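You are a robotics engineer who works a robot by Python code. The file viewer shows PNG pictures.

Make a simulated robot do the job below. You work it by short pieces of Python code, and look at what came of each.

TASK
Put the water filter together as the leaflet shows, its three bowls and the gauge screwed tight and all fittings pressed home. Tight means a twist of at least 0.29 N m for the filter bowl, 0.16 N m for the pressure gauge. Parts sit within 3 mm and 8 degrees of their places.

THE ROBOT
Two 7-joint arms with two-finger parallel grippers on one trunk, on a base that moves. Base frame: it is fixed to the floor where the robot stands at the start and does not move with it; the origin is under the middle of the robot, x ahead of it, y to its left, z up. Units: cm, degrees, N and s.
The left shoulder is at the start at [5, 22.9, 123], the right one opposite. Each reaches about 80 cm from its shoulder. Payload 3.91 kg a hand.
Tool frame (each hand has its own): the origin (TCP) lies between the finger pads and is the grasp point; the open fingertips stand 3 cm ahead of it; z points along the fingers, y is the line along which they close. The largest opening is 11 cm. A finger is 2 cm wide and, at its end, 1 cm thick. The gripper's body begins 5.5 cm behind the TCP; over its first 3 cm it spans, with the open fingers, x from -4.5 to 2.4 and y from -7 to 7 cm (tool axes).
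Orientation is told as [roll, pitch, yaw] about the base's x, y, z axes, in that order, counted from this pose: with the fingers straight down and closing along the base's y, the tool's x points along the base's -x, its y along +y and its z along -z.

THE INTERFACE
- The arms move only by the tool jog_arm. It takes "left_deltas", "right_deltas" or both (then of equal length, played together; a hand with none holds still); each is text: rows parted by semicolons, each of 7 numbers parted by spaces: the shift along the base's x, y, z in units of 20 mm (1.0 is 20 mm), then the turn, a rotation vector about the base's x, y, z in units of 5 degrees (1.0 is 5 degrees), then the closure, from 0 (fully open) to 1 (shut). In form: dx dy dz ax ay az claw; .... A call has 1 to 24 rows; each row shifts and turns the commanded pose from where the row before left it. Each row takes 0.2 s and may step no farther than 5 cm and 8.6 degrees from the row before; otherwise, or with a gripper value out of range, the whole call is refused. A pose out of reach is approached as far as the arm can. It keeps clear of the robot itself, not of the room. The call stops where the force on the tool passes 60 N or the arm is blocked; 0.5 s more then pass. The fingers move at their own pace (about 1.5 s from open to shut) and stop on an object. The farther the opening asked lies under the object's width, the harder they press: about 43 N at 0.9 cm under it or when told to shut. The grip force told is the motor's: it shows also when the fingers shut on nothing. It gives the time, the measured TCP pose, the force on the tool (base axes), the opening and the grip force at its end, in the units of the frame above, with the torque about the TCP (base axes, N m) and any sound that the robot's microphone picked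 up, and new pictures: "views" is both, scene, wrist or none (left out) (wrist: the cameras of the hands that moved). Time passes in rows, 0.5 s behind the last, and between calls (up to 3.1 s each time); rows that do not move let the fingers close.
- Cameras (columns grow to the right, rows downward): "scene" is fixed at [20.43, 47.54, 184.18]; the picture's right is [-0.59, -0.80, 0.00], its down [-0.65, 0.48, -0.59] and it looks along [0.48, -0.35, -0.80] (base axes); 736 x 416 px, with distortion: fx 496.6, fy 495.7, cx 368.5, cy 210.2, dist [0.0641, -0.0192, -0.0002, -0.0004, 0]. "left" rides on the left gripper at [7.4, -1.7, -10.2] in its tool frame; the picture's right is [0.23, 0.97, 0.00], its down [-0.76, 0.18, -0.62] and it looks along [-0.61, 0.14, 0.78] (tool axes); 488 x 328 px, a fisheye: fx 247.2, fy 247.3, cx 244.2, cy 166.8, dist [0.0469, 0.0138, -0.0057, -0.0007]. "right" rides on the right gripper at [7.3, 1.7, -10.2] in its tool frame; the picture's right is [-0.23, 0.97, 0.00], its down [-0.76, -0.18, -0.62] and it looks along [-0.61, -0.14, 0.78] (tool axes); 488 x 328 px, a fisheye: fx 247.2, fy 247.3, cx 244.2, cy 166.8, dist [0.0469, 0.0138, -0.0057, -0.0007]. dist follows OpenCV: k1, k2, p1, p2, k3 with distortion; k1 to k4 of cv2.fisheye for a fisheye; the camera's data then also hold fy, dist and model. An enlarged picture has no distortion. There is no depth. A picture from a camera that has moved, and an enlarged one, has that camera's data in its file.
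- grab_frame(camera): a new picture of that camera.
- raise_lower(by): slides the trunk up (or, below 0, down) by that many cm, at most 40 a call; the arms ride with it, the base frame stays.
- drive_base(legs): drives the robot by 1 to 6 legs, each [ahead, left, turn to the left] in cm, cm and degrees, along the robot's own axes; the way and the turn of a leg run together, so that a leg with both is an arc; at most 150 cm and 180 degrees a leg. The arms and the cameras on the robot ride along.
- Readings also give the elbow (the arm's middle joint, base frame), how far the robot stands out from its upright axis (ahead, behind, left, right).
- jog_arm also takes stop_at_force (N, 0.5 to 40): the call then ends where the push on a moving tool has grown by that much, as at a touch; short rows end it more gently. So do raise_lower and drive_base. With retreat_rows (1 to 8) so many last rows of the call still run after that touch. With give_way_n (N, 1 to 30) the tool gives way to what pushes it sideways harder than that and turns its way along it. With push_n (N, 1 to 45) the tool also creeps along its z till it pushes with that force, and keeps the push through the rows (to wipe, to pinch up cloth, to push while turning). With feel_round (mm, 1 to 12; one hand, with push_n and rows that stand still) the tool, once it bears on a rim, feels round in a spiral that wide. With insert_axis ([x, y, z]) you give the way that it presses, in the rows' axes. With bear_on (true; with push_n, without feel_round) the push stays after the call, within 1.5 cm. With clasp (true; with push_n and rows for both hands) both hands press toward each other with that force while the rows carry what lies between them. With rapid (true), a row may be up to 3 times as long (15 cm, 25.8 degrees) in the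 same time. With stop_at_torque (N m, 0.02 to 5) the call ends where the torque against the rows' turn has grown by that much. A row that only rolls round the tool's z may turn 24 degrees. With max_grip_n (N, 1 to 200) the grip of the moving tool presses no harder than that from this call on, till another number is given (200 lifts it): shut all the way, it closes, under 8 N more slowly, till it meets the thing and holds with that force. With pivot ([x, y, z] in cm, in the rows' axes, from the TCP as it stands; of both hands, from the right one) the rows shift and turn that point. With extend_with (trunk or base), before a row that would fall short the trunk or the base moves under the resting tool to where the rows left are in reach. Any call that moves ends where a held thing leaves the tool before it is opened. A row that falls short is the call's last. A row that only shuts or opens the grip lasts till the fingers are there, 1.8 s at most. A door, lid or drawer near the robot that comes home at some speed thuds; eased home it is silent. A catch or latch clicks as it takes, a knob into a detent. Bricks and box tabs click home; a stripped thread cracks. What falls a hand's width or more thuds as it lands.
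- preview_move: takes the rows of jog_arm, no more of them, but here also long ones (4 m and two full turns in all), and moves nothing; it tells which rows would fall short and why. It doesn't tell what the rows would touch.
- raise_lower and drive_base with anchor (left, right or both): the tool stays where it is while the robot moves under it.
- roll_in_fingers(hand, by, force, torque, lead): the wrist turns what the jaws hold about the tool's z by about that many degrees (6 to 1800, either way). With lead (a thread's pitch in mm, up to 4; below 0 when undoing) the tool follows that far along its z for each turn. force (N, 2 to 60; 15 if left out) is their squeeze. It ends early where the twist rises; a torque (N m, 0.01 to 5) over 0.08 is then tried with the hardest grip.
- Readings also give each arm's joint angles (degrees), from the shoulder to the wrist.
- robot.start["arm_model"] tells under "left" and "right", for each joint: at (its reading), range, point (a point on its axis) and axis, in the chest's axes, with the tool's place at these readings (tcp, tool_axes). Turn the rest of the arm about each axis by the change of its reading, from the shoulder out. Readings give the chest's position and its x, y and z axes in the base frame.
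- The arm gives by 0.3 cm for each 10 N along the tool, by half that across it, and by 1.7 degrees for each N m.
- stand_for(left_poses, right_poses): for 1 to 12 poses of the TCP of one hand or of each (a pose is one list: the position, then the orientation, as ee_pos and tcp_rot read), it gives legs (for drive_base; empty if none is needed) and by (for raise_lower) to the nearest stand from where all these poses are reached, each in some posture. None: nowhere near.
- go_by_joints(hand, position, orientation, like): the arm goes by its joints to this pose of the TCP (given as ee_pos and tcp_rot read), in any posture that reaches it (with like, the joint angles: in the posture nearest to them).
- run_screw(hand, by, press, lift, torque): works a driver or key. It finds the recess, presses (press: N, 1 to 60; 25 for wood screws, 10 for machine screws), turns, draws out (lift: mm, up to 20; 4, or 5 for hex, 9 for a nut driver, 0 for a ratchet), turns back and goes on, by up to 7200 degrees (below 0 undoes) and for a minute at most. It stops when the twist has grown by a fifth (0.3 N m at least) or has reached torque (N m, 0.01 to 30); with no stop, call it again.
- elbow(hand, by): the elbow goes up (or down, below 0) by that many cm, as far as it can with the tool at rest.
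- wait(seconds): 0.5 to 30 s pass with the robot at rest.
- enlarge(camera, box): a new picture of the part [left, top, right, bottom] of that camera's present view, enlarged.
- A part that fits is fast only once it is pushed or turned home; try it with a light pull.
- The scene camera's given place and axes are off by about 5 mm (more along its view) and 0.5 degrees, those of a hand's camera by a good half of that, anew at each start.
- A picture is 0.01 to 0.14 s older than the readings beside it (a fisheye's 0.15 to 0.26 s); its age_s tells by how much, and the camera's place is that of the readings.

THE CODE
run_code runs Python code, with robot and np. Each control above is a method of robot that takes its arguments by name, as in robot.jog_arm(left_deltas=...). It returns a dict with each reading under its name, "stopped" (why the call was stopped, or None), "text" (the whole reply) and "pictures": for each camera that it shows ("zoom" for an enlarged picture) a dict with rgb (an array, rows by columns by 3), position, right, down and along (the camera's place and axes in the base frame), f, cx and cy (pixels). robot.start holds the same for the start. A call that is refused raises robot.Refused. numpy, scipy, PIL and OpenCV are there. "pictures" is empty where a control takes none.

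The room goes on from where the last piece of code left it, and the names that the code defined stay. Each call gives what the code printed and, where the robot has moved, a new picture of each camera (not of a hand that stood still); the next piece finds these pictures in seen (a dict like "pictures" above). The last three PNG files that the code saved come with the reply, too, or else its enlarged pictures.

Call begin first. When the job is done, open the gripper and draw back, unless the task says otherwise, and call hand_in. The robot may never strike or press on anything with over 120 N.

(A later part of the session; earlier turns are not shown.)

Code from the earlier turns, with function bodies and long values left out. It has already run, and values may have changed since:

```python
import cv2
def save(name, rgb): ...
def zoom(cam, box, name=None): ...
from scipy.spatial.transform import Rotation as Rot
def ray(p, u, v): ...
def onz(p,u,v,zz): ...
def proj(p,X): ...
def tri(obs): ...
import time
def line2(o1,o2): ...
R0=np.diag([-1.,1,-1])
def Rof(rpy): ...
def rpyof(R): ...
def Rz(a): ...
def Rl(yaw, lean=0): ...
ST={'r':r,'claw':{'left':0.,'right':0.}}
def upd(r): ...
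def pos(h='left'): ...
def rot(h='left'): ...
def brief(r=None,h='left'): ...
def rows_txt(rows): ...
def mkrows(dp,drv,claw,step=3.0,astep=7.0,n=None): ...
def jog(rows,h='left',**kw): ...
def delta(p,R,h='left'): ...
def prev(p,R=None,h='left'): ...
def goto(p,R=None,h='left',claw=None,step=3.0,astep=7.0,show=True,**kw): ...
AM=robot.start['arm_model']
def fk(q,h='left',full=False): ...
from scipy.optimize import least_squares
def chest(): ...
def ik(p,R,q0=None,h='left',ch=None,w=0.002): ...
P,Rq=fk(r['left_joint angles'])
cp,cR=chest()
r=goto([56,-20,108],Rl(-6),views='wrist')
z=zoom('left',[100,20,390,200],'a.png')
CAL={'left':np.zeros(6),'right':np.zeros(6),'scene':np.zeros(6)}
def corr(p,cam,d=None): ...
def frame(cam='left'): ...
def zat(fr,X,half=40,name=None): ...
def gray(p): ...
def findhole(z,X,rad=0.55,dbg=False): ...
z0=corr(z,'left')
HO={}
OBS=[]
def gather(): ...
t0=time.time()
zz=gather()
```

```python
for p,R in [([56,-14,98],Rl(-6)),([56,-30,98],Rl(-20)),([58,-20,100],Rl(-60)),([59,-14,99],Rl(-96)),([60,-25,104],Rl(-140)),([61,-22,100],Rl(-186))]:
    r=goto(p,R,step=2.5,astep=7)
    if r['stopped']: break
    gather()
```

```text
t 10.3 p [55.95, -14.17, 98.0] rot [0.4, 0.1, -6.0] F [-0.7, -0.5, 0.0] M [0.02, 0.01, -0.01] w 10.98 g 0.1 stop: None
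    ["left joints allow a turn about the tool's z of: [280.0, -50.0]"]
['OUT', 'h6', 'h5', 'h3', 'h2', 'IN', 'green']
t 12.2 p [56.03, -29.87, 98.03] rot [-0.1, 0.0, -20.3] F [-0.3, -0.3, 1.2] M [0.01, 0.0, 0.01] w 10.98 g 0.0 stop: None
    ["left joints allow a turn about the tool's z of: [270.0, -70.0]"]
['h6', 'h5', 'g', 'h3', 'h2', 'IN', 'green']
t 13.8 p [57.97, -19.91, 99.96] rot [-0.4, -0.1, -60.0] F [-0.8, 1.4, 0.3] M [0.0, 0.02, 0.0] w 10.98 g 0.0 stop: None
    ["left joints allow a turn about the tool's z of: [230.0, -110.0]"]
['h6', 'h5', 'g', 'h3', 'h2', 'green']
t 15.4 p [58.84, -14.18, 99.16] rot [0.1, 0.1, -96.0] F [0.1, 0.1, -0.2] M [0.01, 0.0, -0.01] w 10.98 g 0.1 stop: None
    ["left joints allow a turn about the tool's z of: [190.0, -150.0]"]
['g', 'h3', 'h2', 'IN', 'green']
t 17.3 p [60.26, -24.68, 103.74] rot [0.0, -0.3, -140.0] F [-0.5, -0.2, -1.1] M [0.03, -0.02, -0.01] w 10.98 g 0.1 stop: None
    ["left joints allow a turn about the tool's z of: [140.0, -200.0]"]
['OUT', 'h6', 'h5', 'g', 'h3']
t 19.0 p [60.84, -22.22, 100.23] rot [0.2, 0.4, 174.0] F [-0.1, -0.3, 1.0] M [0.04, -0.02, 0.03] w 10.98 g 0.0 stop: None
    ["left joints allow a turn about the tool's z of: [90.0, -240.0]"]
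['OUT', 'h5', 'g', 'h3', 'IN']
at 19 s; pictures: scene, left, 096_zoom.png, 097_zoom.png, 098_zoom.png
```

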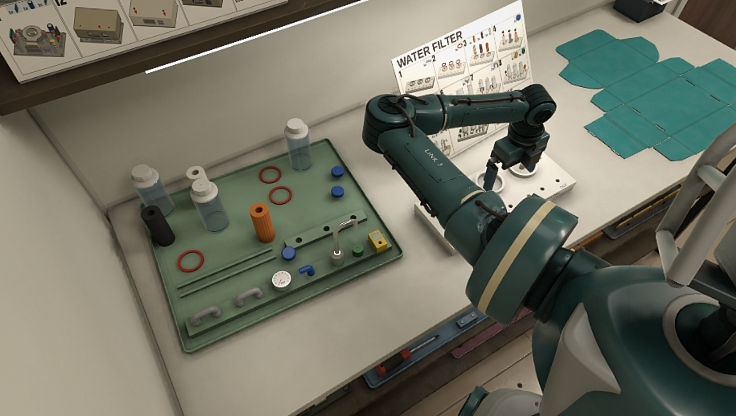

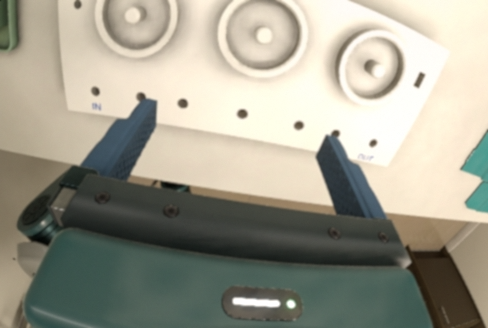

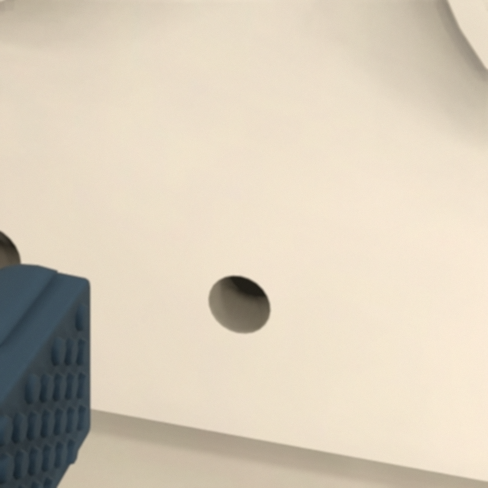

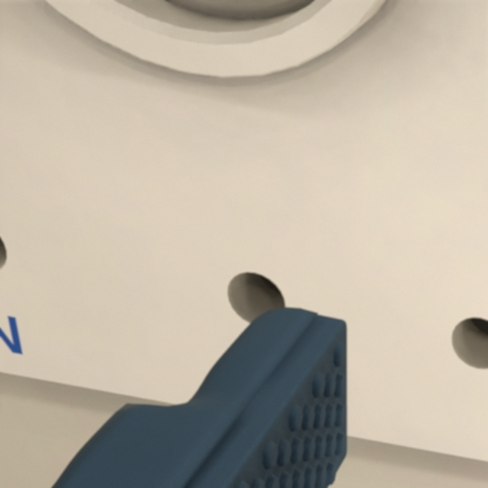

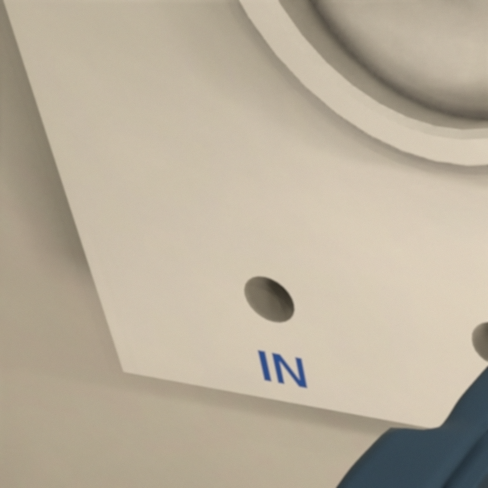

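```python
for p,R in [([60,-20,101],Rl(-96,0)),([59,-18,101],Rl(-96,20)),([59,-24,101],Rl(-96,-25)),([59,-20,101],Rl(-6,0)),([59,-20,102],Rl(-6,-25)),([57,-20,101],Rl(-6,20))]:
    t=prev(p,R)
    if 'every row' not in t: print(t); continue
    r=goto(p,R,step=2.5,astep=7)
    if r['stopped']: break
    gather()
def bundle(OBS):
    names=sorted({o['n'] for o in OBS}); ts=sorted({o['t'] for o in OBS})
    def unpack(x): return x[:6],x[6],x[7:7+2*len(names)].reshape(-1,2),x[7+2*len(names):].reshape(-1,6)
    def f(x):
        d,zt,P,V=unpack(x); res=[]
        for o in OBS:
            c=corr(o['p'],'left',d+V[ts.index(o['t'])]); X=np.r_[P[names.index(o['n'])],zt]
            oo,dd=ray(c,*o['uv']); e=np.cross(X-oo,dd); res+=list(e/0.01)
        res+=list((V/np.array([.05,.05,.05,.12,.12,.12])).ravel())+list(d/np.array([.3,.3,.3,.3,.3,.3]))
        return np.array(res)
    x0=np.r_[np.zeros(6),89,np.array([HO[n][:2] for n in names]).ravel(),np.zeros(6*len(ts))]
    s=least_squares(f,x0,loss='soft_l1',f_scale=2); d,zt,P,V=unpack(s.x)
    sd=np.sqrt(np.diag(np.linalg.inv(s.jac.T@s.jac)))
    print('d',d,'sd',sd[:7],'z',zt,'rms',np.sqrt(np.mean(s.fun[:3*len(OBS)]**2))*0.01); print(V)
    return d,{n:np.r_[P[i],zt] for i,n in enumerate(names)}
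d,H2=bundle(OBS)
for n in H2: print(n,H2[n])
```

```text
t 22.0 p [60.14, -19.97, 100.95] rot [0.2, -0.3, -95.9] F [-0.4, 0.4, -0.1] M [0.01, -0.01, 0.02] w 10.98 g 0.1 stop: None
    ["left joints allow a turn about the tool's z of: [190.0, -150.0]"]
['h6', 'h5', 'g', 'h3']
t 23.1 p [58.93, -18.0, 101.03] rot [-0.4, -19.9, -96.0] F [0.1, -0.8, 0.0] M [0.0, 0.01, -0.02] w 10.98 g 0.0 stop: None
    ["left joints allow a turn about the tool's z of: [190.0, -150.0]"]
['OUT', 'h6', 'h5', 'g', 'h3']
t 25.0 p [59.01, -24.2, 101.02] rot [0.2, 25.3, -96.0] F [-0.6, 0.1, -0.7] M [0.02, -0.01, 0.02] w 10.98 g 0.0 stop: None
    ["left joints allow a turn about the tool's z of: [180.0, -150.0]"]
['h5', 'g', 'h3', 'h2']
t 28.2 p [58.98, -19.93, 101.03] rot [-0.2, -0.4, -5.8] F [0.2, 0.0, 0.0] M [-0.02, 0.0, 0.0] w 10.98 g 0.0 stop: None
    ["left joints allow a turn about the tool's z of: [280.0, -60.0]"]
['OUT', 'h6', 'h5', 'g', 'h3', 'h2', 'IN']
t 29.5 p [59.05, -19.94, 102.09] rot [0.0, 25.0, -6.3] F [0.4, 0.3, 0.0] M [0.0, -0.01, -0.04] w 10.98 g 0.0 stop: None
    ["left joints allow a turn about the tool's z of: [260.0, -80.0]"]
['OUT', 'h6', 'g', 'h3', 'h2']
t 31.3 p [57.1, -19.96, 100.99] rot [-0.4, -19.8, -5.7] F [-0.2, -0.4, -1.1] M [0.05, -0.01, 0.0] w 10.98 g 0.1 stop: None
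    ["left joints allow a turn about the tool's z of: [300.0, -40.0]"]
['OUT', 'h6', 'h5', 'g', 'h3', 'h2', 'IN']
d [ 0.148  0.114 -0.649  0.17   0.022  0.318] sd [0.039 0.066 0.101 0.074 0.117 0.142 0.095] z 89.51094436227572 rms 0.003270891311928981
[[-0.011  0.026  0.013 -0.128  0.098  0.024]
 [ 0.039 -0.019  0.066  0.038 -0.392 -0.27 ]
 [ 0.061  0.102  0.014 -0.149  0.128 -0.048]
 [-0.006  0.067 -0.027 -0.07   0.181 -0.089]
 [-0.029 -0.107  0.069  0.179 -0.101 -0.007]
 [-0.072  0.013 -0.067 -0.036 -0.018 -0.262]
 [ 0.047  0.035 -0.034 -0.04   0.177 -0.257]
 [ 0.021  0.01  -0.015 -0.07  -0.184  0.854]
 [ 0.029 -0.01   0.035  0.254  0.05   0.079]
 [-0.023 -0.022  0.08  -0.063 -0.081  0.075]
 [-0.101 -0.032 -0.047  0.051 -0.093  1.003]
 [ 0.019  0.006 -0.059  0.001  0.042  0.049]
 [ 0.002 -0.071 -0.025  0.156  0.05   0.033]]
IN [59.612 -7.72  89.511]
OUT [ 56.991 -37.526  89.511]
g [ 58.299 -22.632  89.511]
green [68.11  -6.858 89.511]
h2 [ 59.174 -12.691  89.511]
h3 [ 58.805 -16.87   89.511]
h5 [ 57.794 -28.392  89.511]
h6 [ 57.428 -32.563  89.511]
at 31 s; pictures: scene, left, 151_zoom.png, 152_zoom.png, 153_zoom.png
```

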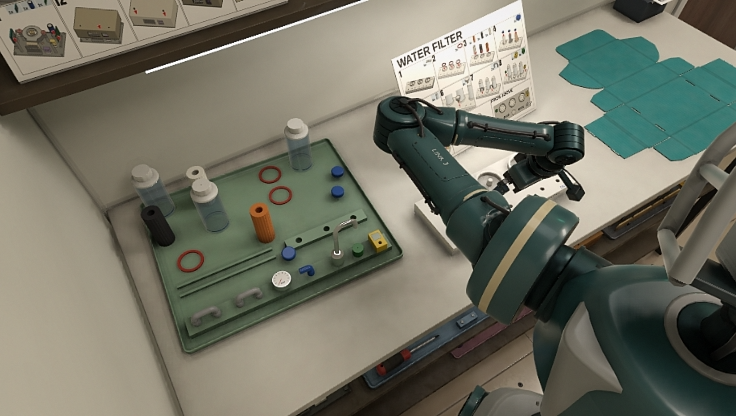

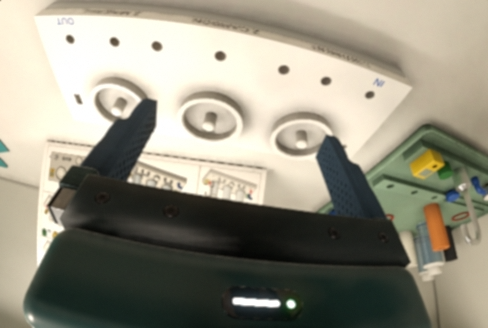

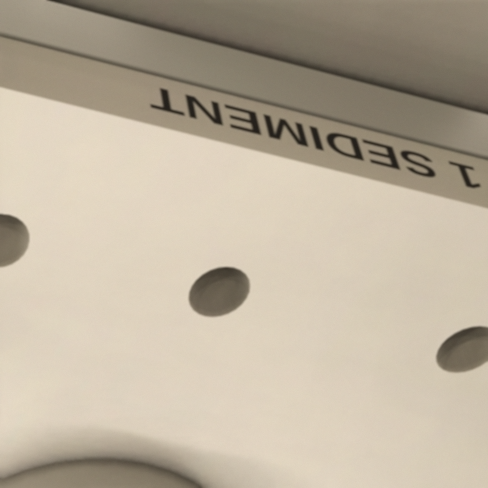

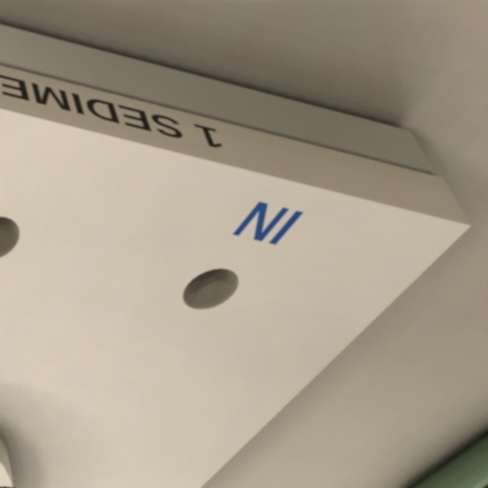

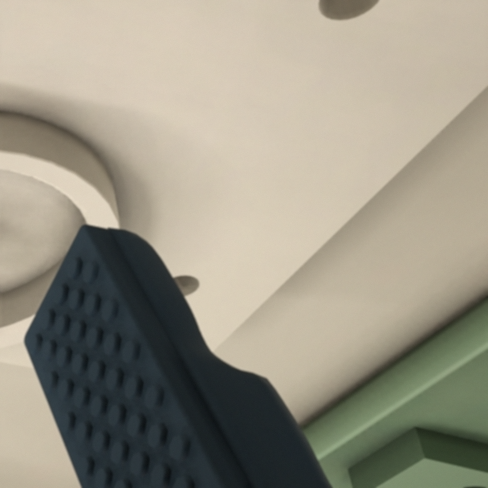

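```python
CAL['left']=d.copy(); HO=H2
def goto(p,R=None,h='left',claw=None,step=3.0,astep=7.0,show=True,hold=2,**kw):
    dp,drv=delta(p,R,h); c=ST['claw'][h] if claw is None else claw
    r=jog(mkrows(dp,drv,c,step,astep)+[[0]*6+[c]]*hold,h,**kw)
    if show or r['stopped']: brief(r,h)
    return r
def brief(r=None,h='left'):
    r=r or ST['r']
    extra=[l for l in r['text'].split('\n') if l and not l.startswith(('t:','left_','right_','trunk travel','robot x','stands out','chest ','left joints allow','right joints allow'))]
    print('t',r['t'],'p',r[h+'_ee_pos'],'rot',r[h+'_tcp_rot'],'F',r[h+'_ft_force'],'M',r[h+'_moment'],'w',r[h+'_width'],'g',r[h+'_gripper_force'],'stop:',r['stopped'],extra or '')
def T2W(v,h='left'): return pos(h)+rot(h)@np.array(v,float)
def W2T(X,h='left'): return rot(h).T@(np.array(X,float)-pos(h))
def mark(p,pts,name=None,col=(255,0,0),img=None,rad=2):
    im=np.ascontiguousarray(p['rgb']).astype(np.uint8).copy() if img is None else img
    for u,v in np.atleast_2d(proj(p,pts)):
        if abs(u)<5000 and abs(v)<5000: cv2.circle(im,(int(round(u*8)),int(round(v*8))),int(rad*8),col,-1,cv2.LINE_AA,3)
    if name: save(name,im)
    return im
r=goto([62,-22,99],Rl(-5))
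fr=frame()
ims=[]
for s_ in (1,-1):
    zz=zat(fr,T2W([0,s_*5.49,2]),40); ims.append(mark(zz,[T2W([a,s_*5.49,3]) for a in(1,-1)]+[T2W([1,s_*6.49,3])]))
save('a.png',np.hstack(ims))
zs2=zat(fr,[66.3,-23.3,90],60,'b.png')
```

```text
t 32.4 p [61.96, -22.23, 98.89] rot [0.3, -0.1, -5.1] F [0.0, -1.1, 0.1] M [-0.01, -0.02, -0.03] w 10.98 g 0.1 stop: None
at 32 s; pictures: scene, left, a.png, b.png
```

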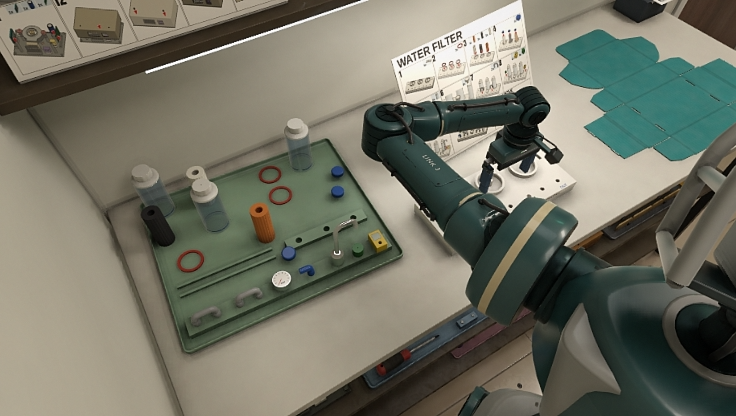

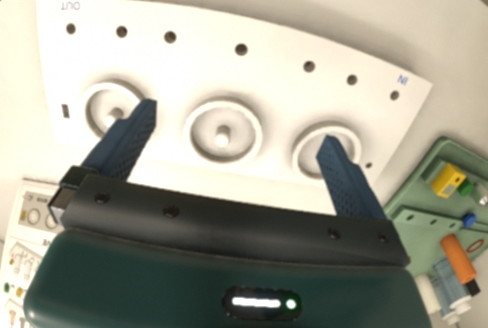

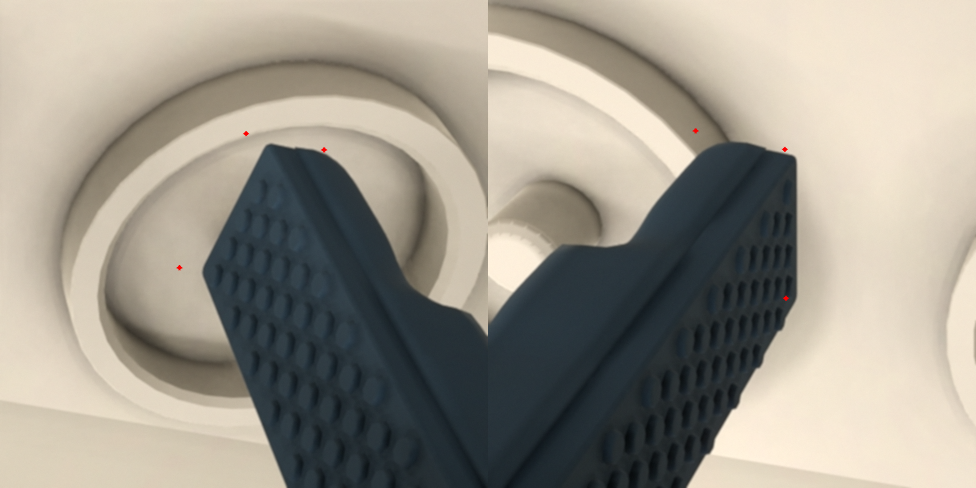

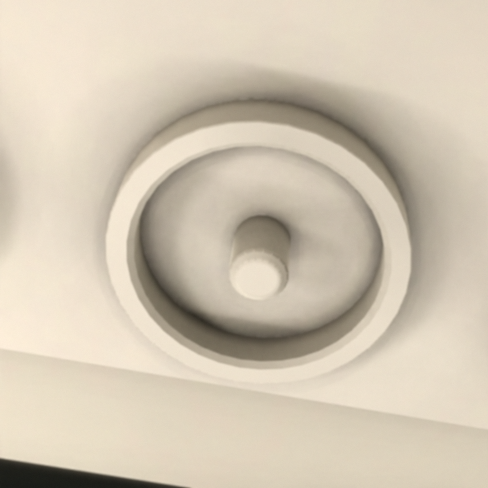

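```python
print(W2T(fr['raw']['position']), rot().T@fr['raw']['right'], rot().T@fr['raw']['along'])
def grip(c,h='left',**kw):
    r=jog([[0]*6+[c]]*2,h,**kw); brief(r,h); return r
r=grip(1.0)
r=goto([61,-20,96],Rl(-5))
fr=frame(); print(W2T(fr['raw']['position']))
zz=zat(fr,T2W([0,0,2]),40); mark(zz,[T2W([a,0,3]) for a in(1,-1)]+[T2W([1,b,3]) for b in (1,-1)]+[T2W([1,0,0])],'a.png')
ZT=zz; PT=(pos(),rot())
r=goto([61,-20,93.5],Rl(-5))
r=jog(mkrows([0,0,-1.8],[0,0,0],1,step=0.1),stop_at_force=3); brief()
r=upd(robot.wait(seconds=0.5)); brief()
r=goto([61,-20,96],Rl(-5))
```

```text
[  7.38   -1.54  -10.291] [ 0.228  0.974 -0.   ] [-0.607  0.142  0.782]
t 34.1 p [62.02, -22.1, 98.98] rot [0.2, -0.1, -5.1] F [-0.1, -0.3, -0.8] M [-0.01, -0.02, 0.02] w 0.0 g 30.4 stop: None 
t 35.0 p [60.95, -19.85, 95.91] rot [0.2, -0.2, -5.1] F [0.0, 0.2, 0.5] M [0.01, -0.05, 0.01] w 0.0 g 30.3 stop: None 
[  7.369  -1.81  -10.262]
t 35.9 p [61.01, -19.96, 93.33] rot [-0.1, 0.1, -5.1] F [-0.6, 0.5, -0.1] M [0.0, -0.01, 0.02] w 0.0 g 30.1 stop: None 
t 38.6 p [61.02, -20.08, 92.65] rot [-0.1, 0.1, -5.1] F [0.0, 0.5, 0.6] M [0.0, -0.01, 0.01] w 0.0 g 29.7 stop: stopped in row 11 (left hand): the force on the tool changed by as much as was asked; the commanded pose now lies on the row's line, as far along as the tool got ["stopped in row 11 (left hand): the force on the tool changed by as much as was asked; the commanded pose now lies on the row's line, as far along as the tool got"]
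t 39.1 p [60.99, -20.07, 92.58] rot [-0.1, 0.1, -5.0] F [0.7, -0.6, 0.6] M [-0.01, -0.04, 0.04] w 0.0 g 30.1 stop: None 
t 40.1 p [61.05, -20.1, 95.81] rot [-0.1, 0.1, -5.1] F [-0.1, 0.4, -0.6] M [-0.01, -0.03, -0.03] w 0.0 g 30.2 stop: None
at 40 s; pictures: scene, left, a.png
```

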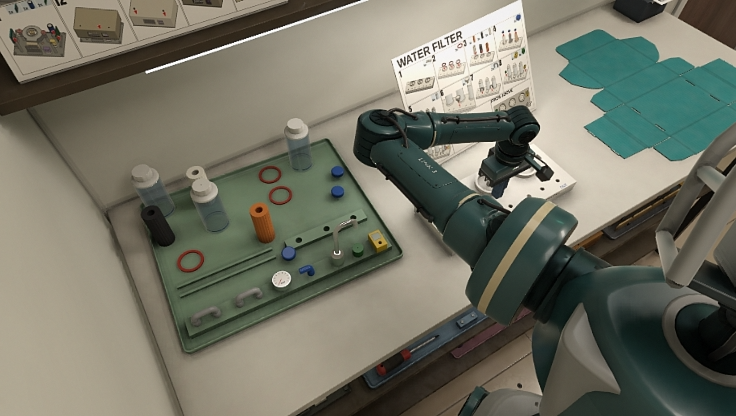

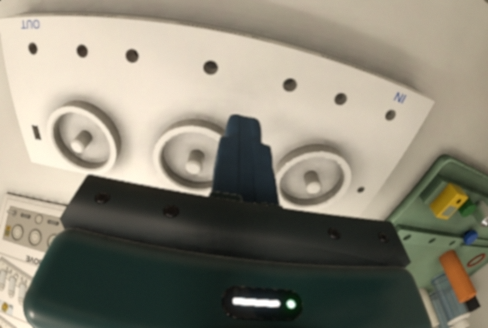

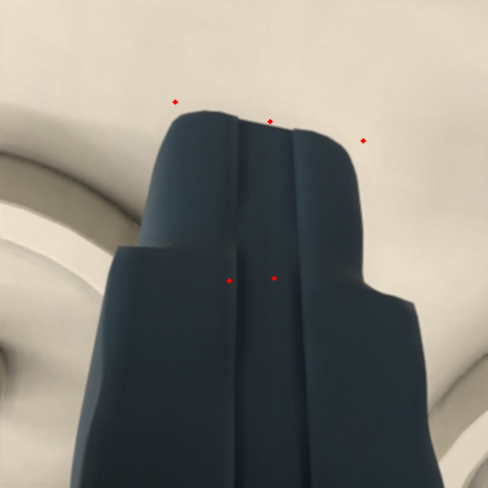

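```python
g=robot.grab_frame(camera='left'); print(g.keys(), g['text']); print(g['pictures']['left']['position'])
g=robot.grab_frame(camera='left'); print(g['pictures']['left']['position'], seen['left']['position'], ST['r']['left_ee_pos'])
print(W2T(seen['left']['position']),W2T(g['pictures']['left']['position']))
for h in ('left','right'):
    R_=Rof(robot.start[h+'_tcp_rot']); p_=robot.start['pictures'][h]
    print(R_.T@(p_['position']-np.array(robot.start[h+'_ee_pos'])), R_.T@p_['right'],R_.T@p_['down'],R_.T@p_['along'])
```

```text
dict_keys(['stopped', 'text', 'taken', 'pictures']) taken
[ 53.81 -21.11 106.02]
[ 53.81 -21.11 106.02] [ 53.81 -21.11 106.02] [61.05, -20.1, 95.81]
[  7.139  -1.667 -10.195] [  7.139  -1.667 -10.195]
[  7.333  -1.815 -10.307] [ 0.226  0.974 -0.001] [-0.763  0.176 -0.622] [-0.606  0.141  0.783]
[  7.383   1.697 -10.14 ] [-0.228  0.974 -0.001] [-0.761 -0.179 -0.623] [-0.607 -0.141  0.782]
at 40 s; pictures: none, as the robot has not moved
```

```python
from scipy.ndimage import map_coordinates
MOUNT={'left':(np.array([7.35,-1.7,-10.22]),np.array([[0.2272,0.9738,0],[-0.7622,0.1778,-0.6224],[-0.6061,0.1414,0.7827]]).T),
       'right':(np.array([7.35,1.7,-10.22]),np.array([[-0.2272,0.9738,0],[-0.7622,-0.1778,-0.6224],[-0.6061,-0.1414,0.7827]]).T)}
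EST={h:dict(p=np.array(ST['r'][h+'_ee_pos'],float),R=Rof(ST['r'][h+'_tcp_rot']),n=1) for h in('left','right')}
def pos(h='left'): return EST[h]['p'].copy()
def rot(h='left'): return EST[h]['R'].copy()
def mpos(h='left'): return np.array(ST['r'][h+'_ee_pos'],float)
def mrot(h='left'): return Rof(ST['r'][h+'_tcp_rot'])
def reset(h=None):
    for k in ([h] if h else ['left','right']): EST[k].update(p=mpos(k),R=mrot(k),n=1)
def fuse(h,p,R):
    E=EST[h]; E['n']=min(E['n']+1,6); k=1/E['n']
    E['p']=E['p']+k*(p-E['p']); E['R']=Rot.from_rotvec(k*Rot.from_matrix(R@E['R'].T).as_rotvec()).as_matrix()@E['R']
def jog(rows,h='left',**kw):
    r=None
    for i in range(0,len(rows),24):
        ch=rows[i:i+24]
        r=upd(robot.jog_arm(**{h+'_deltas':rows_txt(ch)},**kw)); ST['claw'][h]=ch[-1][6]
        E=EST[h]; p0=E['p'].copy(); tot=0
        for rw in ch:
            E['p']=E['p']+2*np.array(rw[:3]); E['R']=Rot.from_rotvec(5*np.array(rw[3:6]),degrees=True).as_matrix()@E['R']; tot+=2*np.linalg.norm(rw[:3])+np.linalg.norm(rw[3:6])
        special=any(k in kw for k in('push_n','give_way_n','pivot','retreat_rows','extend_with'))
        F=np.linalg.norm(r[h+'_ft_force'])
        if special: reset(h)
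        elif r['stopped']:
            dv=E['p']-p0; L=np.linalg.norm(dv)
            if L>0.05 and all(np.linalg.norm(rw[3:6])<1e-6 for rw in ch):
                dv/=L; E['p']=p0+dv*np.dot(mpos(h)-p0,dv)
                if np.linalg.norm(E['p']-mpos(h))>0.35: reset(h)
            else: reset(h)
        elif F<3.5:
            if np.linalg.norm(E['p']-mpos(h))>0.45 or np.degrees(Rot.from_matrix(E['R']@mrot(h).T).magnitude())>1.5:
                print('  (off the aim by',mpos(h)-E['p'],')'); reset(h)
            else:
                if tot>8: E['n']=min(E['n'],2)
                fuse(h,mpos(h),mrot(h))
        if r['stopped']: break
    return r
def brief(r=None,h='left'):
    r=r or ST['r']
    extra=[l for l in r['text'].split('\n') if l and not l.startswith(('t:','left_','right_','trunk travel','robot x','stands out','chest ','left joints allow','right joints allow')) and l!=r['stopped']]
    print('t',r['t'],'p',r[h+'_ee_pos'],'rot',r[h+'_tcp_rot'],'F',r[h+'_ft_force'],'M',r[h+'_moment'],'w',r[h+'_width'],'g',r[h+'_gripper_force'],('STOP: '+r['stopped'][:150]) if r['stopped'] else '',extra or '')
_last={}
def setcam(p,cam):
    if cam=='scene': return corr(p,cam)
    mp,mR=MOUNT[cam]; q=dict(p)
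    M=np.array([p['right'],p['down'],p['along']]).T; U,_,Vt=np.linalg.svd(M); M=U@Vt
    Rt=M@mR.T; U,_,Vt=np.linalg.svd(Rt); Rt=U@Vt; pt=np.array(p['position'])-rot(cam)@mp
    if np.linalg.norm(pt-pos(cam))<0.35 and np.linalg.norm(ST['r'][cam+'_ft_force'])<3.5:
        key=tuple(p['position'])
        if _last.get(cam)!=key: _last[cam]=key; fuse(cam,pt,rot(cam))
        P,R=pos(cam),rot(cam)
    else: P,R=(pt+mpos(cam))/2,Rt
    q['position']=P+R@mp; q['right'],q['down'],q['along']=(R@mR).T; q['tp']=P; q['tR']=R
    return corr(q,cam)
def frame(cam='left'): return setcam(robot.grab_frame(camera=cam)['pictures'][cam],cam)
def zat(fr,X,half=40,name=None):
    cam=fr['cam']; u,v=proj(fr,X); H,W=fr['rgb'].shape[:2]
    hw=half*(736/416 if cam=='scene' else 1)
    l=int(np.clip(u-hw,0,W-2*hw)); t=int(np.clip(v-half,0,H-2*half))
    return setcam(zoom(cam,[l,t,int(l+2*hw),int(t+2*half)],name),cam)
def circ(c,r,n=72,a0=0,a1=360,R=None):
    a=np.radians(np.linspace(a0,a1,n,endpoint=False)); P=np.c_[r*np.cos(a),r*np.sin(a),0*a]
    return np.array(c,float)+(P if R is None else P@R.T)
def fitcirc(pics,c,r,free='xy',wins=(14,8,4),chan=None,sign=0,n=90,arc=(0,360),thr=2.0):
    x=np.r_[np.array(c,float),r]; idx=['xyzr'.index(k) for k in free]
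    gs=[cv2.GaussianBlur(gray(p) if chan is None else chan(p['rgb'].astype(float)),(0,0),1.2) for p in pics]
    for w in wins:
        obs=[]
        for p,g in zip(pics,gs):
            uv=proj(p,circ(x[:3],x[3],n,*arc)); uv2=proj(p,circ(x[:3],x[3]*1.02,n,*arc))
            tg=proj(p,circ(x[:3],x[3],n,arc[0]+1,arc[1]+1))-uv; nr=np.c_[tg[:,1],-tg[:,0]]; nr/=np.linalg.norm(nr,axis=1)[:,None]
            nr*=np.sign(np.sum(nr*(uv2-uv),1))[:,None]
            s=np.arange(-w-1,w+1.01,0.5); P=uv[:,None,:]+nr[:,None,:]*s[None,:,None]
            val=map_coordinates(g,[P[...,1],P[...,0]],order=1,cval=np.nan); gr=(val[:,4:]-val[:,:-4])/2; ss=s[2:-2]
            gr=np.nan_to_num(np.abs(gr) if sign==0 else gr*sign)
            k=gr.argmax(1); ok=(gr.max(1)>thr)&(k>0)&(k<len(ss)-1)
            obs.append((p,ok,uv+nr*ss[k][:,None],nr))
        def f(y):
            xx=x.copy(); xx[idx]=y
            return np.concatenate([np.sum((proj(p,circ(xx[:3],xx[3],n,*arc))-e)*nr,1)[ok] for p,ok,e,nr in obs])
        s_=least_squares(f,x[idx],loss='cauchy',f_scale=1.0); x[idx]=s_.x
    return x,(round(float(np.mean(np.abs(s_.fun)<1.2)),2),len(s_.fun))
mu=HO['OUT']-HO['IN']; mu/=np.linalg.norm(mu); mv=np.array([-mu[1],mu[0],0]); MYAW=np.degrees(np.arctan2(mv[1],mv[0])); print(MYAW,mu,mv)
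ZM=89.55
SO=[HO['g']+mv*8+mu*k*10.4 for k in(-1,0,1)]; print(SO)
V=[[],[],[]]; VY=[]
for p,yaw in [([66,-22,99],-5),([66,-17,99],-95),([63,-24,99],-185)]:
    goto(p,Rl(yaw)); fr=frame()
    for k in range(3): V[k].append(zat(fr,SO[k]+[0,0,1],60))
    VY.append(zat(fr,[65.5,-39.5,ZM],40))
save('a.png',np.vstack([np.hstack([mark(v,circ(SO[k]+[0,0,1.2],3.6,24)) for v in V[k]]) for k in range(3)]))
```

```text
-5.025161845475669 [-0.088 -0.996  0.   ] [ 0.996 -0.088  0.   ]
[array([ 67.179, -12.972,  89.511]), array([ 66.268, -23.332,  89.511]), array([ 65.357, -33.692,  89.511])]
t 41.3 p [66.14, -21.86, 99.27] rot [0.2, -0.1, -5.0] F [-1.1, -0.3, 0.1] M [-0.02, -0.02, 0.0] w 0.0 g 30.6  
t 44.4 p [65.85, -16.83, 99.15] rot [0.0, 0.0, -95.1] F [0.0, 0.1, 0.8] M [-0.02, 0.0, 0.0] w 0.0 g 30.3  
t 47.5 p [62.9, -23.96, 99.06] rot [-0.1, -0.2, 175.1] F [0.2, 0.0, -0.2] M [0.04, -0.01, -0.05] w 0.0 g 30.3
at 48 s; pictures: scene, left, a.png
```

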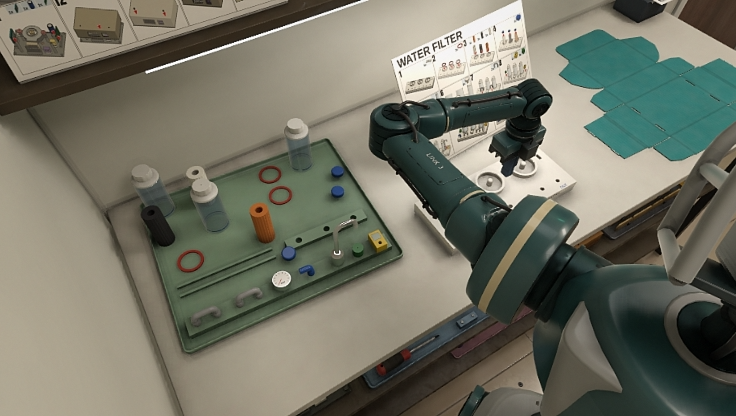

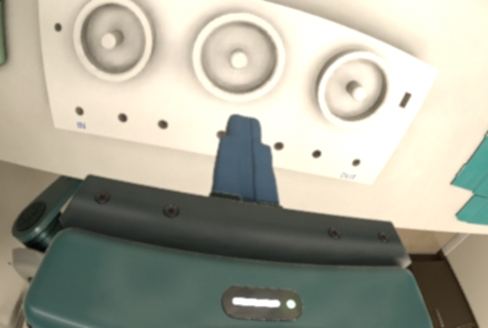

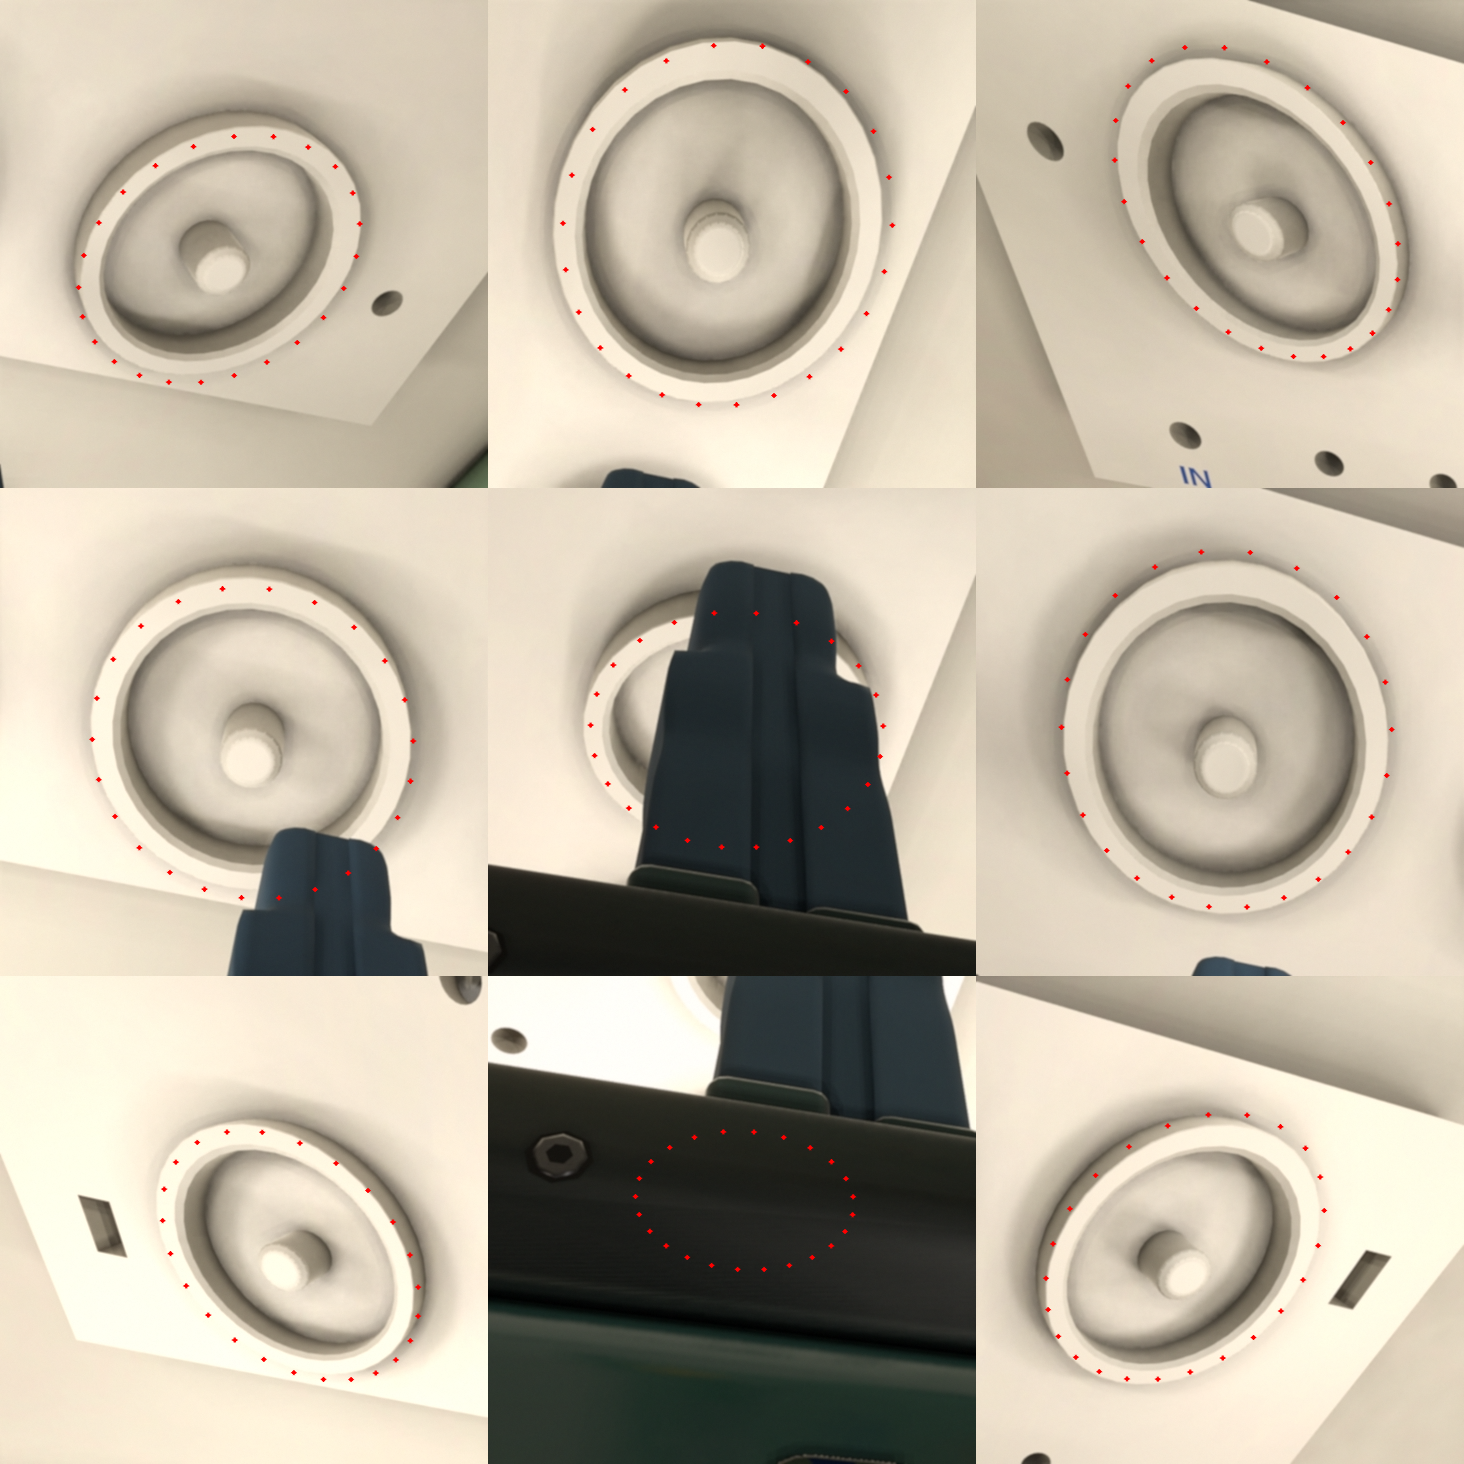

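```python
use=[[0,1,2],[0,2],[0,2]]; out=[]
for k in range(3):
    pics=[V[k][i] for i in use[k]]
    x,q=fitcirc(pics,SO[k]+[-0.2,0,1.25],3.58,'xyzr',wins=(6,4,3),sign=-1,thr=1.5); print('outer',x,q)
    xi,q=fitcirc(pics,x[:3],3.0,'xyzr',wins=(6,4,3),sign=1,thr=1.5); print('inner',xi,q)
    out.append(x)
for k,(a,b) in enumerate([((221,270),(1252-976,231)),((250,762-488),(1226-976,770-488)),((283,1270-976),(1187-976,1274-976))]):
    print('post',tri([(V[k][0],*a),(V[k][2],*b)]))
for (a,b) in [((78,1195-976),(1355-976,1309-976)),((108,1202-976),(1329-976,1303-976)),((126,1257-976),(1366-976,1250-976)),((97,1250-976),(1391-976,1256-976))]:
    print('slot',onz(V[2][0],*a,ZM),onz(V[2][2],*b,ZM))
print('corner',onz(V[0][0],371,425,ZM),onz(V[2][0],77,1340-976,ZM),onz(V[0][2],1095-976,477,ZM))
v=V[1][2]; im=mark(v,circ(out[1][:3],out[1][3],36),rad=1)
for rr,zz_,col in[(2.8,ZM,(0,0,255)),(0.6,91.5,(0,160,0))]: im=mark(v,circ([*out[1][:2],zz_],rr,24),img=im,col=col,rad=1)
save('a.png',cv2.resize(im,None,fx=2,fy=2,interpolation=cv2.INTER_CUBIC))
for n in HO:
    oo=[o for o in OBS if o['n']==n][:3]
    print(n,[round(float(np.linalg.norm(np.array([onz(corr(o['p'],'left'),*c,ZM) for c in o['c'][::5]])-onz(corr(o['p'],'left'),*o['uv'],ZM),axis=1).mean()),3) for o in oo])
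```

```text
outer [ 66.971 -12.942  90.614   3.583] (0.69, 262)
inner [ 66.97  -12.945  90.445   2.964] (0.77, 251)
outer [ 66.092 -23.357  90.654   3.578] (0.62, 165)
inner [ 66.066 -23.348  90.543   2.944] (0.73, 165)
outer [ 65.162 -33.751  90.676   3.555] (0.74, 149)
inner [ 65.158 -33.756  90.586   2.929] (0.73, 166)
post (array([ 66.996, -12.893,  91.02 ]), [0.09679871622185386, 0.09679871622185846])
post (array([ 66.049, -23.372,  91.372]), [0.013924625140605662, 0.013924625140615626])
post (array([ 65.214, -33.766,  91.226]), [0.014880815398098044, 0.01488081539811291])
slot [ 64.404 -40.255  89.55 ] [ 64.394 -40.235  89.55 ]
slot [ 64.485 -39.451  89.55 ] [ 64.462 -39.346  89.55 ]
slot [ 66.096 -39.586  89.55 ] [ 66.079 -39.48   89.55 ]
slot [ 65.995 -40.4    89.55 ] [ 66.019 -40.299  89.55 ]
corner [72.307 -5.279 89.55 ] [ 69.235 -42.417  89.55 ] [57.497 -3.949 89.55 ]
IN [0.516, 0.529, 0.511]
OUT [0.52, 0.507, 0.519]
g [0.518, 0.522, 0.525]
green [0.404, 0.427, 0.424]
h2 [0.52, 0.529, 0.516]
h3 [0.519, 0.525, 0.522]
h5 [0.52, 0.516, 0.525]
h6 [0.522, 0.511, 0.522]
at 48 s; pictures: a.png
```

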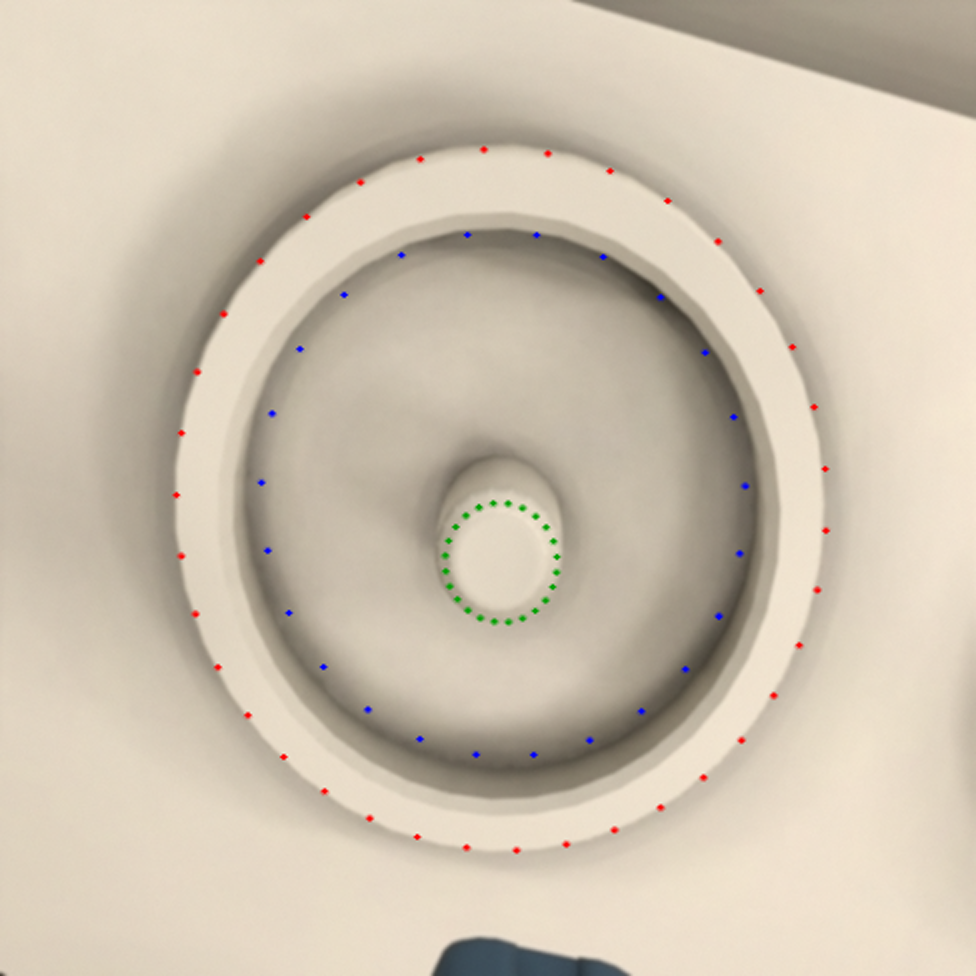

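```python
SO=[np.array([66.98,-12.94,ZM]),np.array([66.07,-23.35,ZM]),np.array([65.16,-33.76,ZM])]
SLOT=np.array([65.24,-39.87,ZM])
r=goto([60,-16,102],Rl(-210),claw=0)
f1=frame(); z1=setcam(zoom('left',[144,0,400,256]),'left')
print(prev([56,-12,96],Rl(-220)))
save('a.png',z1['rgb'])
zs=zoom('scene',[420,300,620,416],'b.png')
```

```text
t 49.2 p [59.79, -16.03, 101.85] rot [-0.1, 0.0, 149.9] F [-0.4, -0.4, 0.3] M [-0.04, 0.04, 0.0] w 9.89 g 1.3  
every row is in reach
at 49 s; pictures: scene, left, a.png, b.png
```

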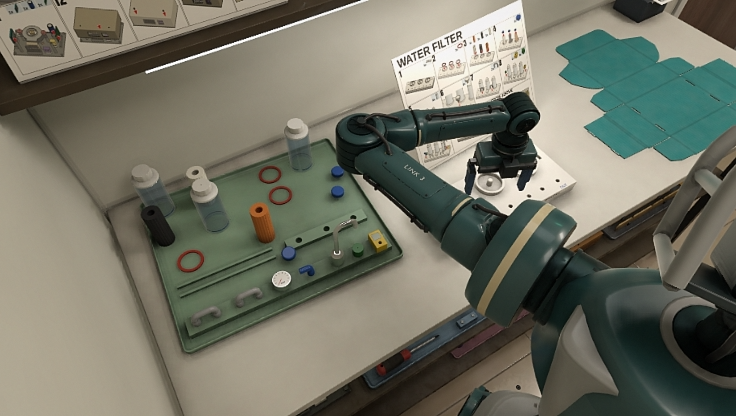

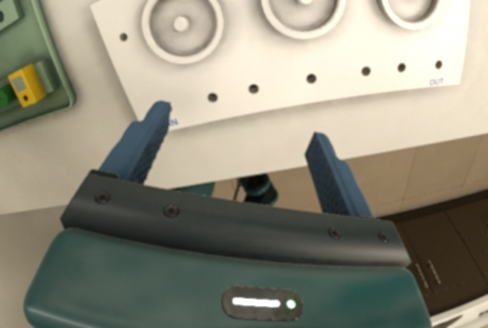

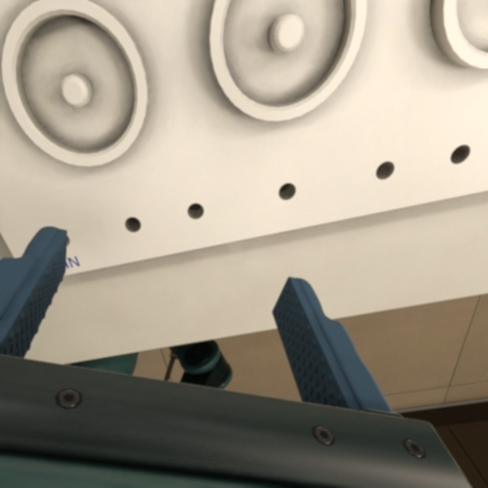

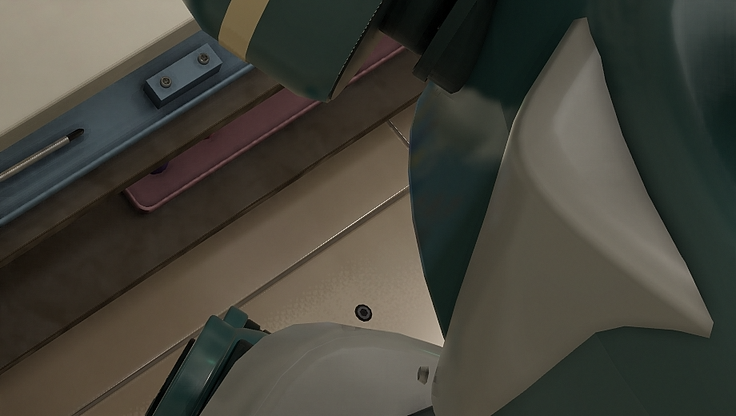

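```python
print(prev([50,-18,101],Rl(-220,30)))
r=goto([50,-18,101],Rl(-220,30))
f1=frame(); z1=setcam(zoom('left',[120,0,370,220],'a.png'),'left')
```

```text
every row is in reach
t 50.7 p [49.9, -18.03, 101.09] rot [-0.3, -30.0, 140.3] F [-0.5, -0.9, -0.7] M [0.02, -0.02, -0.02] w 10.96 g 0.1
at 51 s; pictures: scene, left, a.png
```

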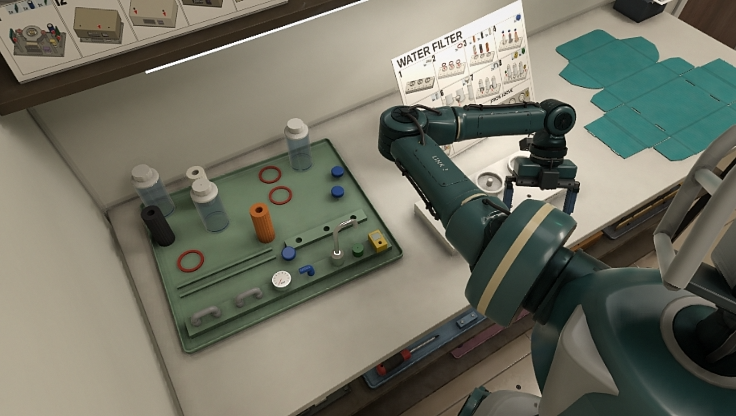

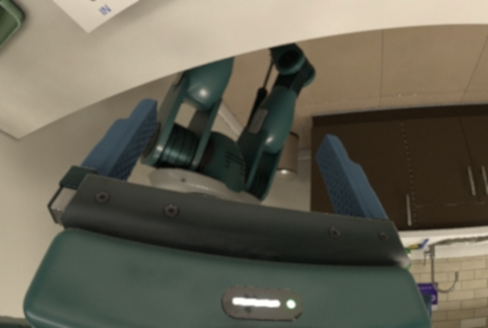

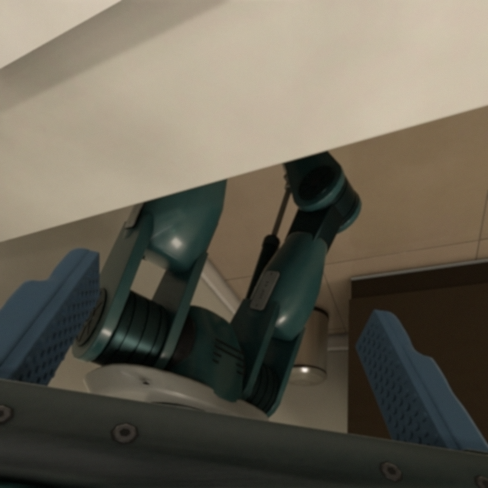

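```python
cp,cR=chest()
for uv in [(88,318),(75,350),(100,290),(135,210),(86,378)]:
    o,dd=ray(z1,*uv)
    print(uv,[ (o+dd*((a-(o-cp)@cR[:,0])/(dd@cR[:,0]))).round(1) for a in (-8,-3,2)])
print(onz(z1,100,215,86),onz(z1,400,125,86))
r=goto([60,-14,108],Rl(-150))
r=goto([64,-8,110],Rl(-70))
print(prev([72,10,108],Rl(-5)))
r=goto([72,10,108],Rl(-5))
print(r['left_joint angles'],r['left_elbow'])
```

```text
(88, 318) [array([30. , 19.9, 82.8]), array([33. , 15.5, 85.2]), array([36. , 11.1, 87.5])]
(75, 350) [array([30.5, 20. , 88. ]), array([33.4, 15.6, 89.8]), array([36.4, 11.2, 91.7])]
(100, 290) [array([29.5, 19.8, 77.9]), array([32.6, 15.4, 80.7]), array([35.6, 11. , 83.6])]
(135, 210) [array([27.8, 19.3, 61.2]), array([31. , 15. , 65.7]), array([34.2, 10.6, 70.2])]
(86, 378) [array([28. , 19.4, 91.2]), array([31.2, 15. , 92.7]), array([34.4, 10.7, 94.2])]
[46.189 -1.569 86.   ] [ 44.596 -23.175  86.   ]
t 53.4 p [59.9, -13.98, 107.97] rot [0.2, 0.2, -149.9] F [-0.7, 0.5, 0.4] M [0.01, -0.01, -0.01] w 10.96 g 0.1  
t 56.3 p [64.21, -7.99, 110.18] rot [0.1, -0.1, -69.9] F [0.1, -0.1, 0.6] M [0.02, 0.0, -0.01] w 10.96 g 0.2  
every row is in reach
t 58.9 p [71.95, 10.17, 107.86] rot [-0.2, 0.3, -5.0] F [0.1, -0.2, 0.3] M [0.0, 0.01, -0.01] w 10.96 g 0.1  
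[82.9, 138.3, -79.5, 120.9, 97.9, -92.2, 54.2] [55.14, 35.12, 125.64]
at 59 s; pictures: scene, left
```

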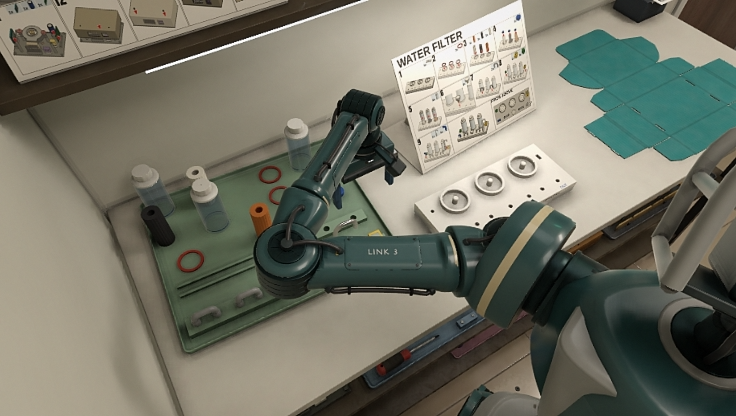

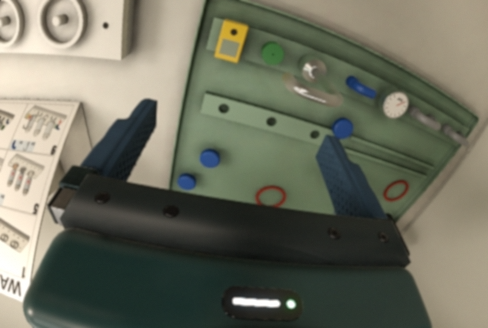

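```python
fs=frame('scene'); SOBS=[]
for n,X in HO.items():
    zz=zat(fs,X,25); 
    u,v=proj(zz,X); h=findhole(zz,X)
    print(n,(round(u),round(v)),h and (round(h[0],1),round(h[1],1)))
    if h: SOBS.append((zz['raw'],h[:2],np.r_[X[:2],ZM]))
fr=frame()
A1={}
for n,X in dict(yellow=[68.5,9,90],green=[69,14,89],tap=[70,19,92],elbow=[71,25,89],gauge=[72,32,90],rack=[79,12,88],cap=[79,26.5,87],cap2=[88,7.5,87]).items():
    A1[n]=zat(fr,X,32)
k=list(A1.values()); save('a.png',np.vstack([np.hstack([p['rgb'] for p in k[:4]]),np.hstack([p['rgb'] for p in k[4:]])]))
```

```text
IN (371, 212) None
OUT (372, 211) (374.0, 238.2)
g (373, 212) (372.3, 241.4)
green (378, 212) (371.5, 242.1)
h2 (372, 210) (369.6, 240.9)
h3 (373, 213) (371.2, 243.8)
h5 (377, 212) (377.7, 241.0)
h6 (378, 212) (379.0, 240.4)
at 59 s; pictures: a.png
```

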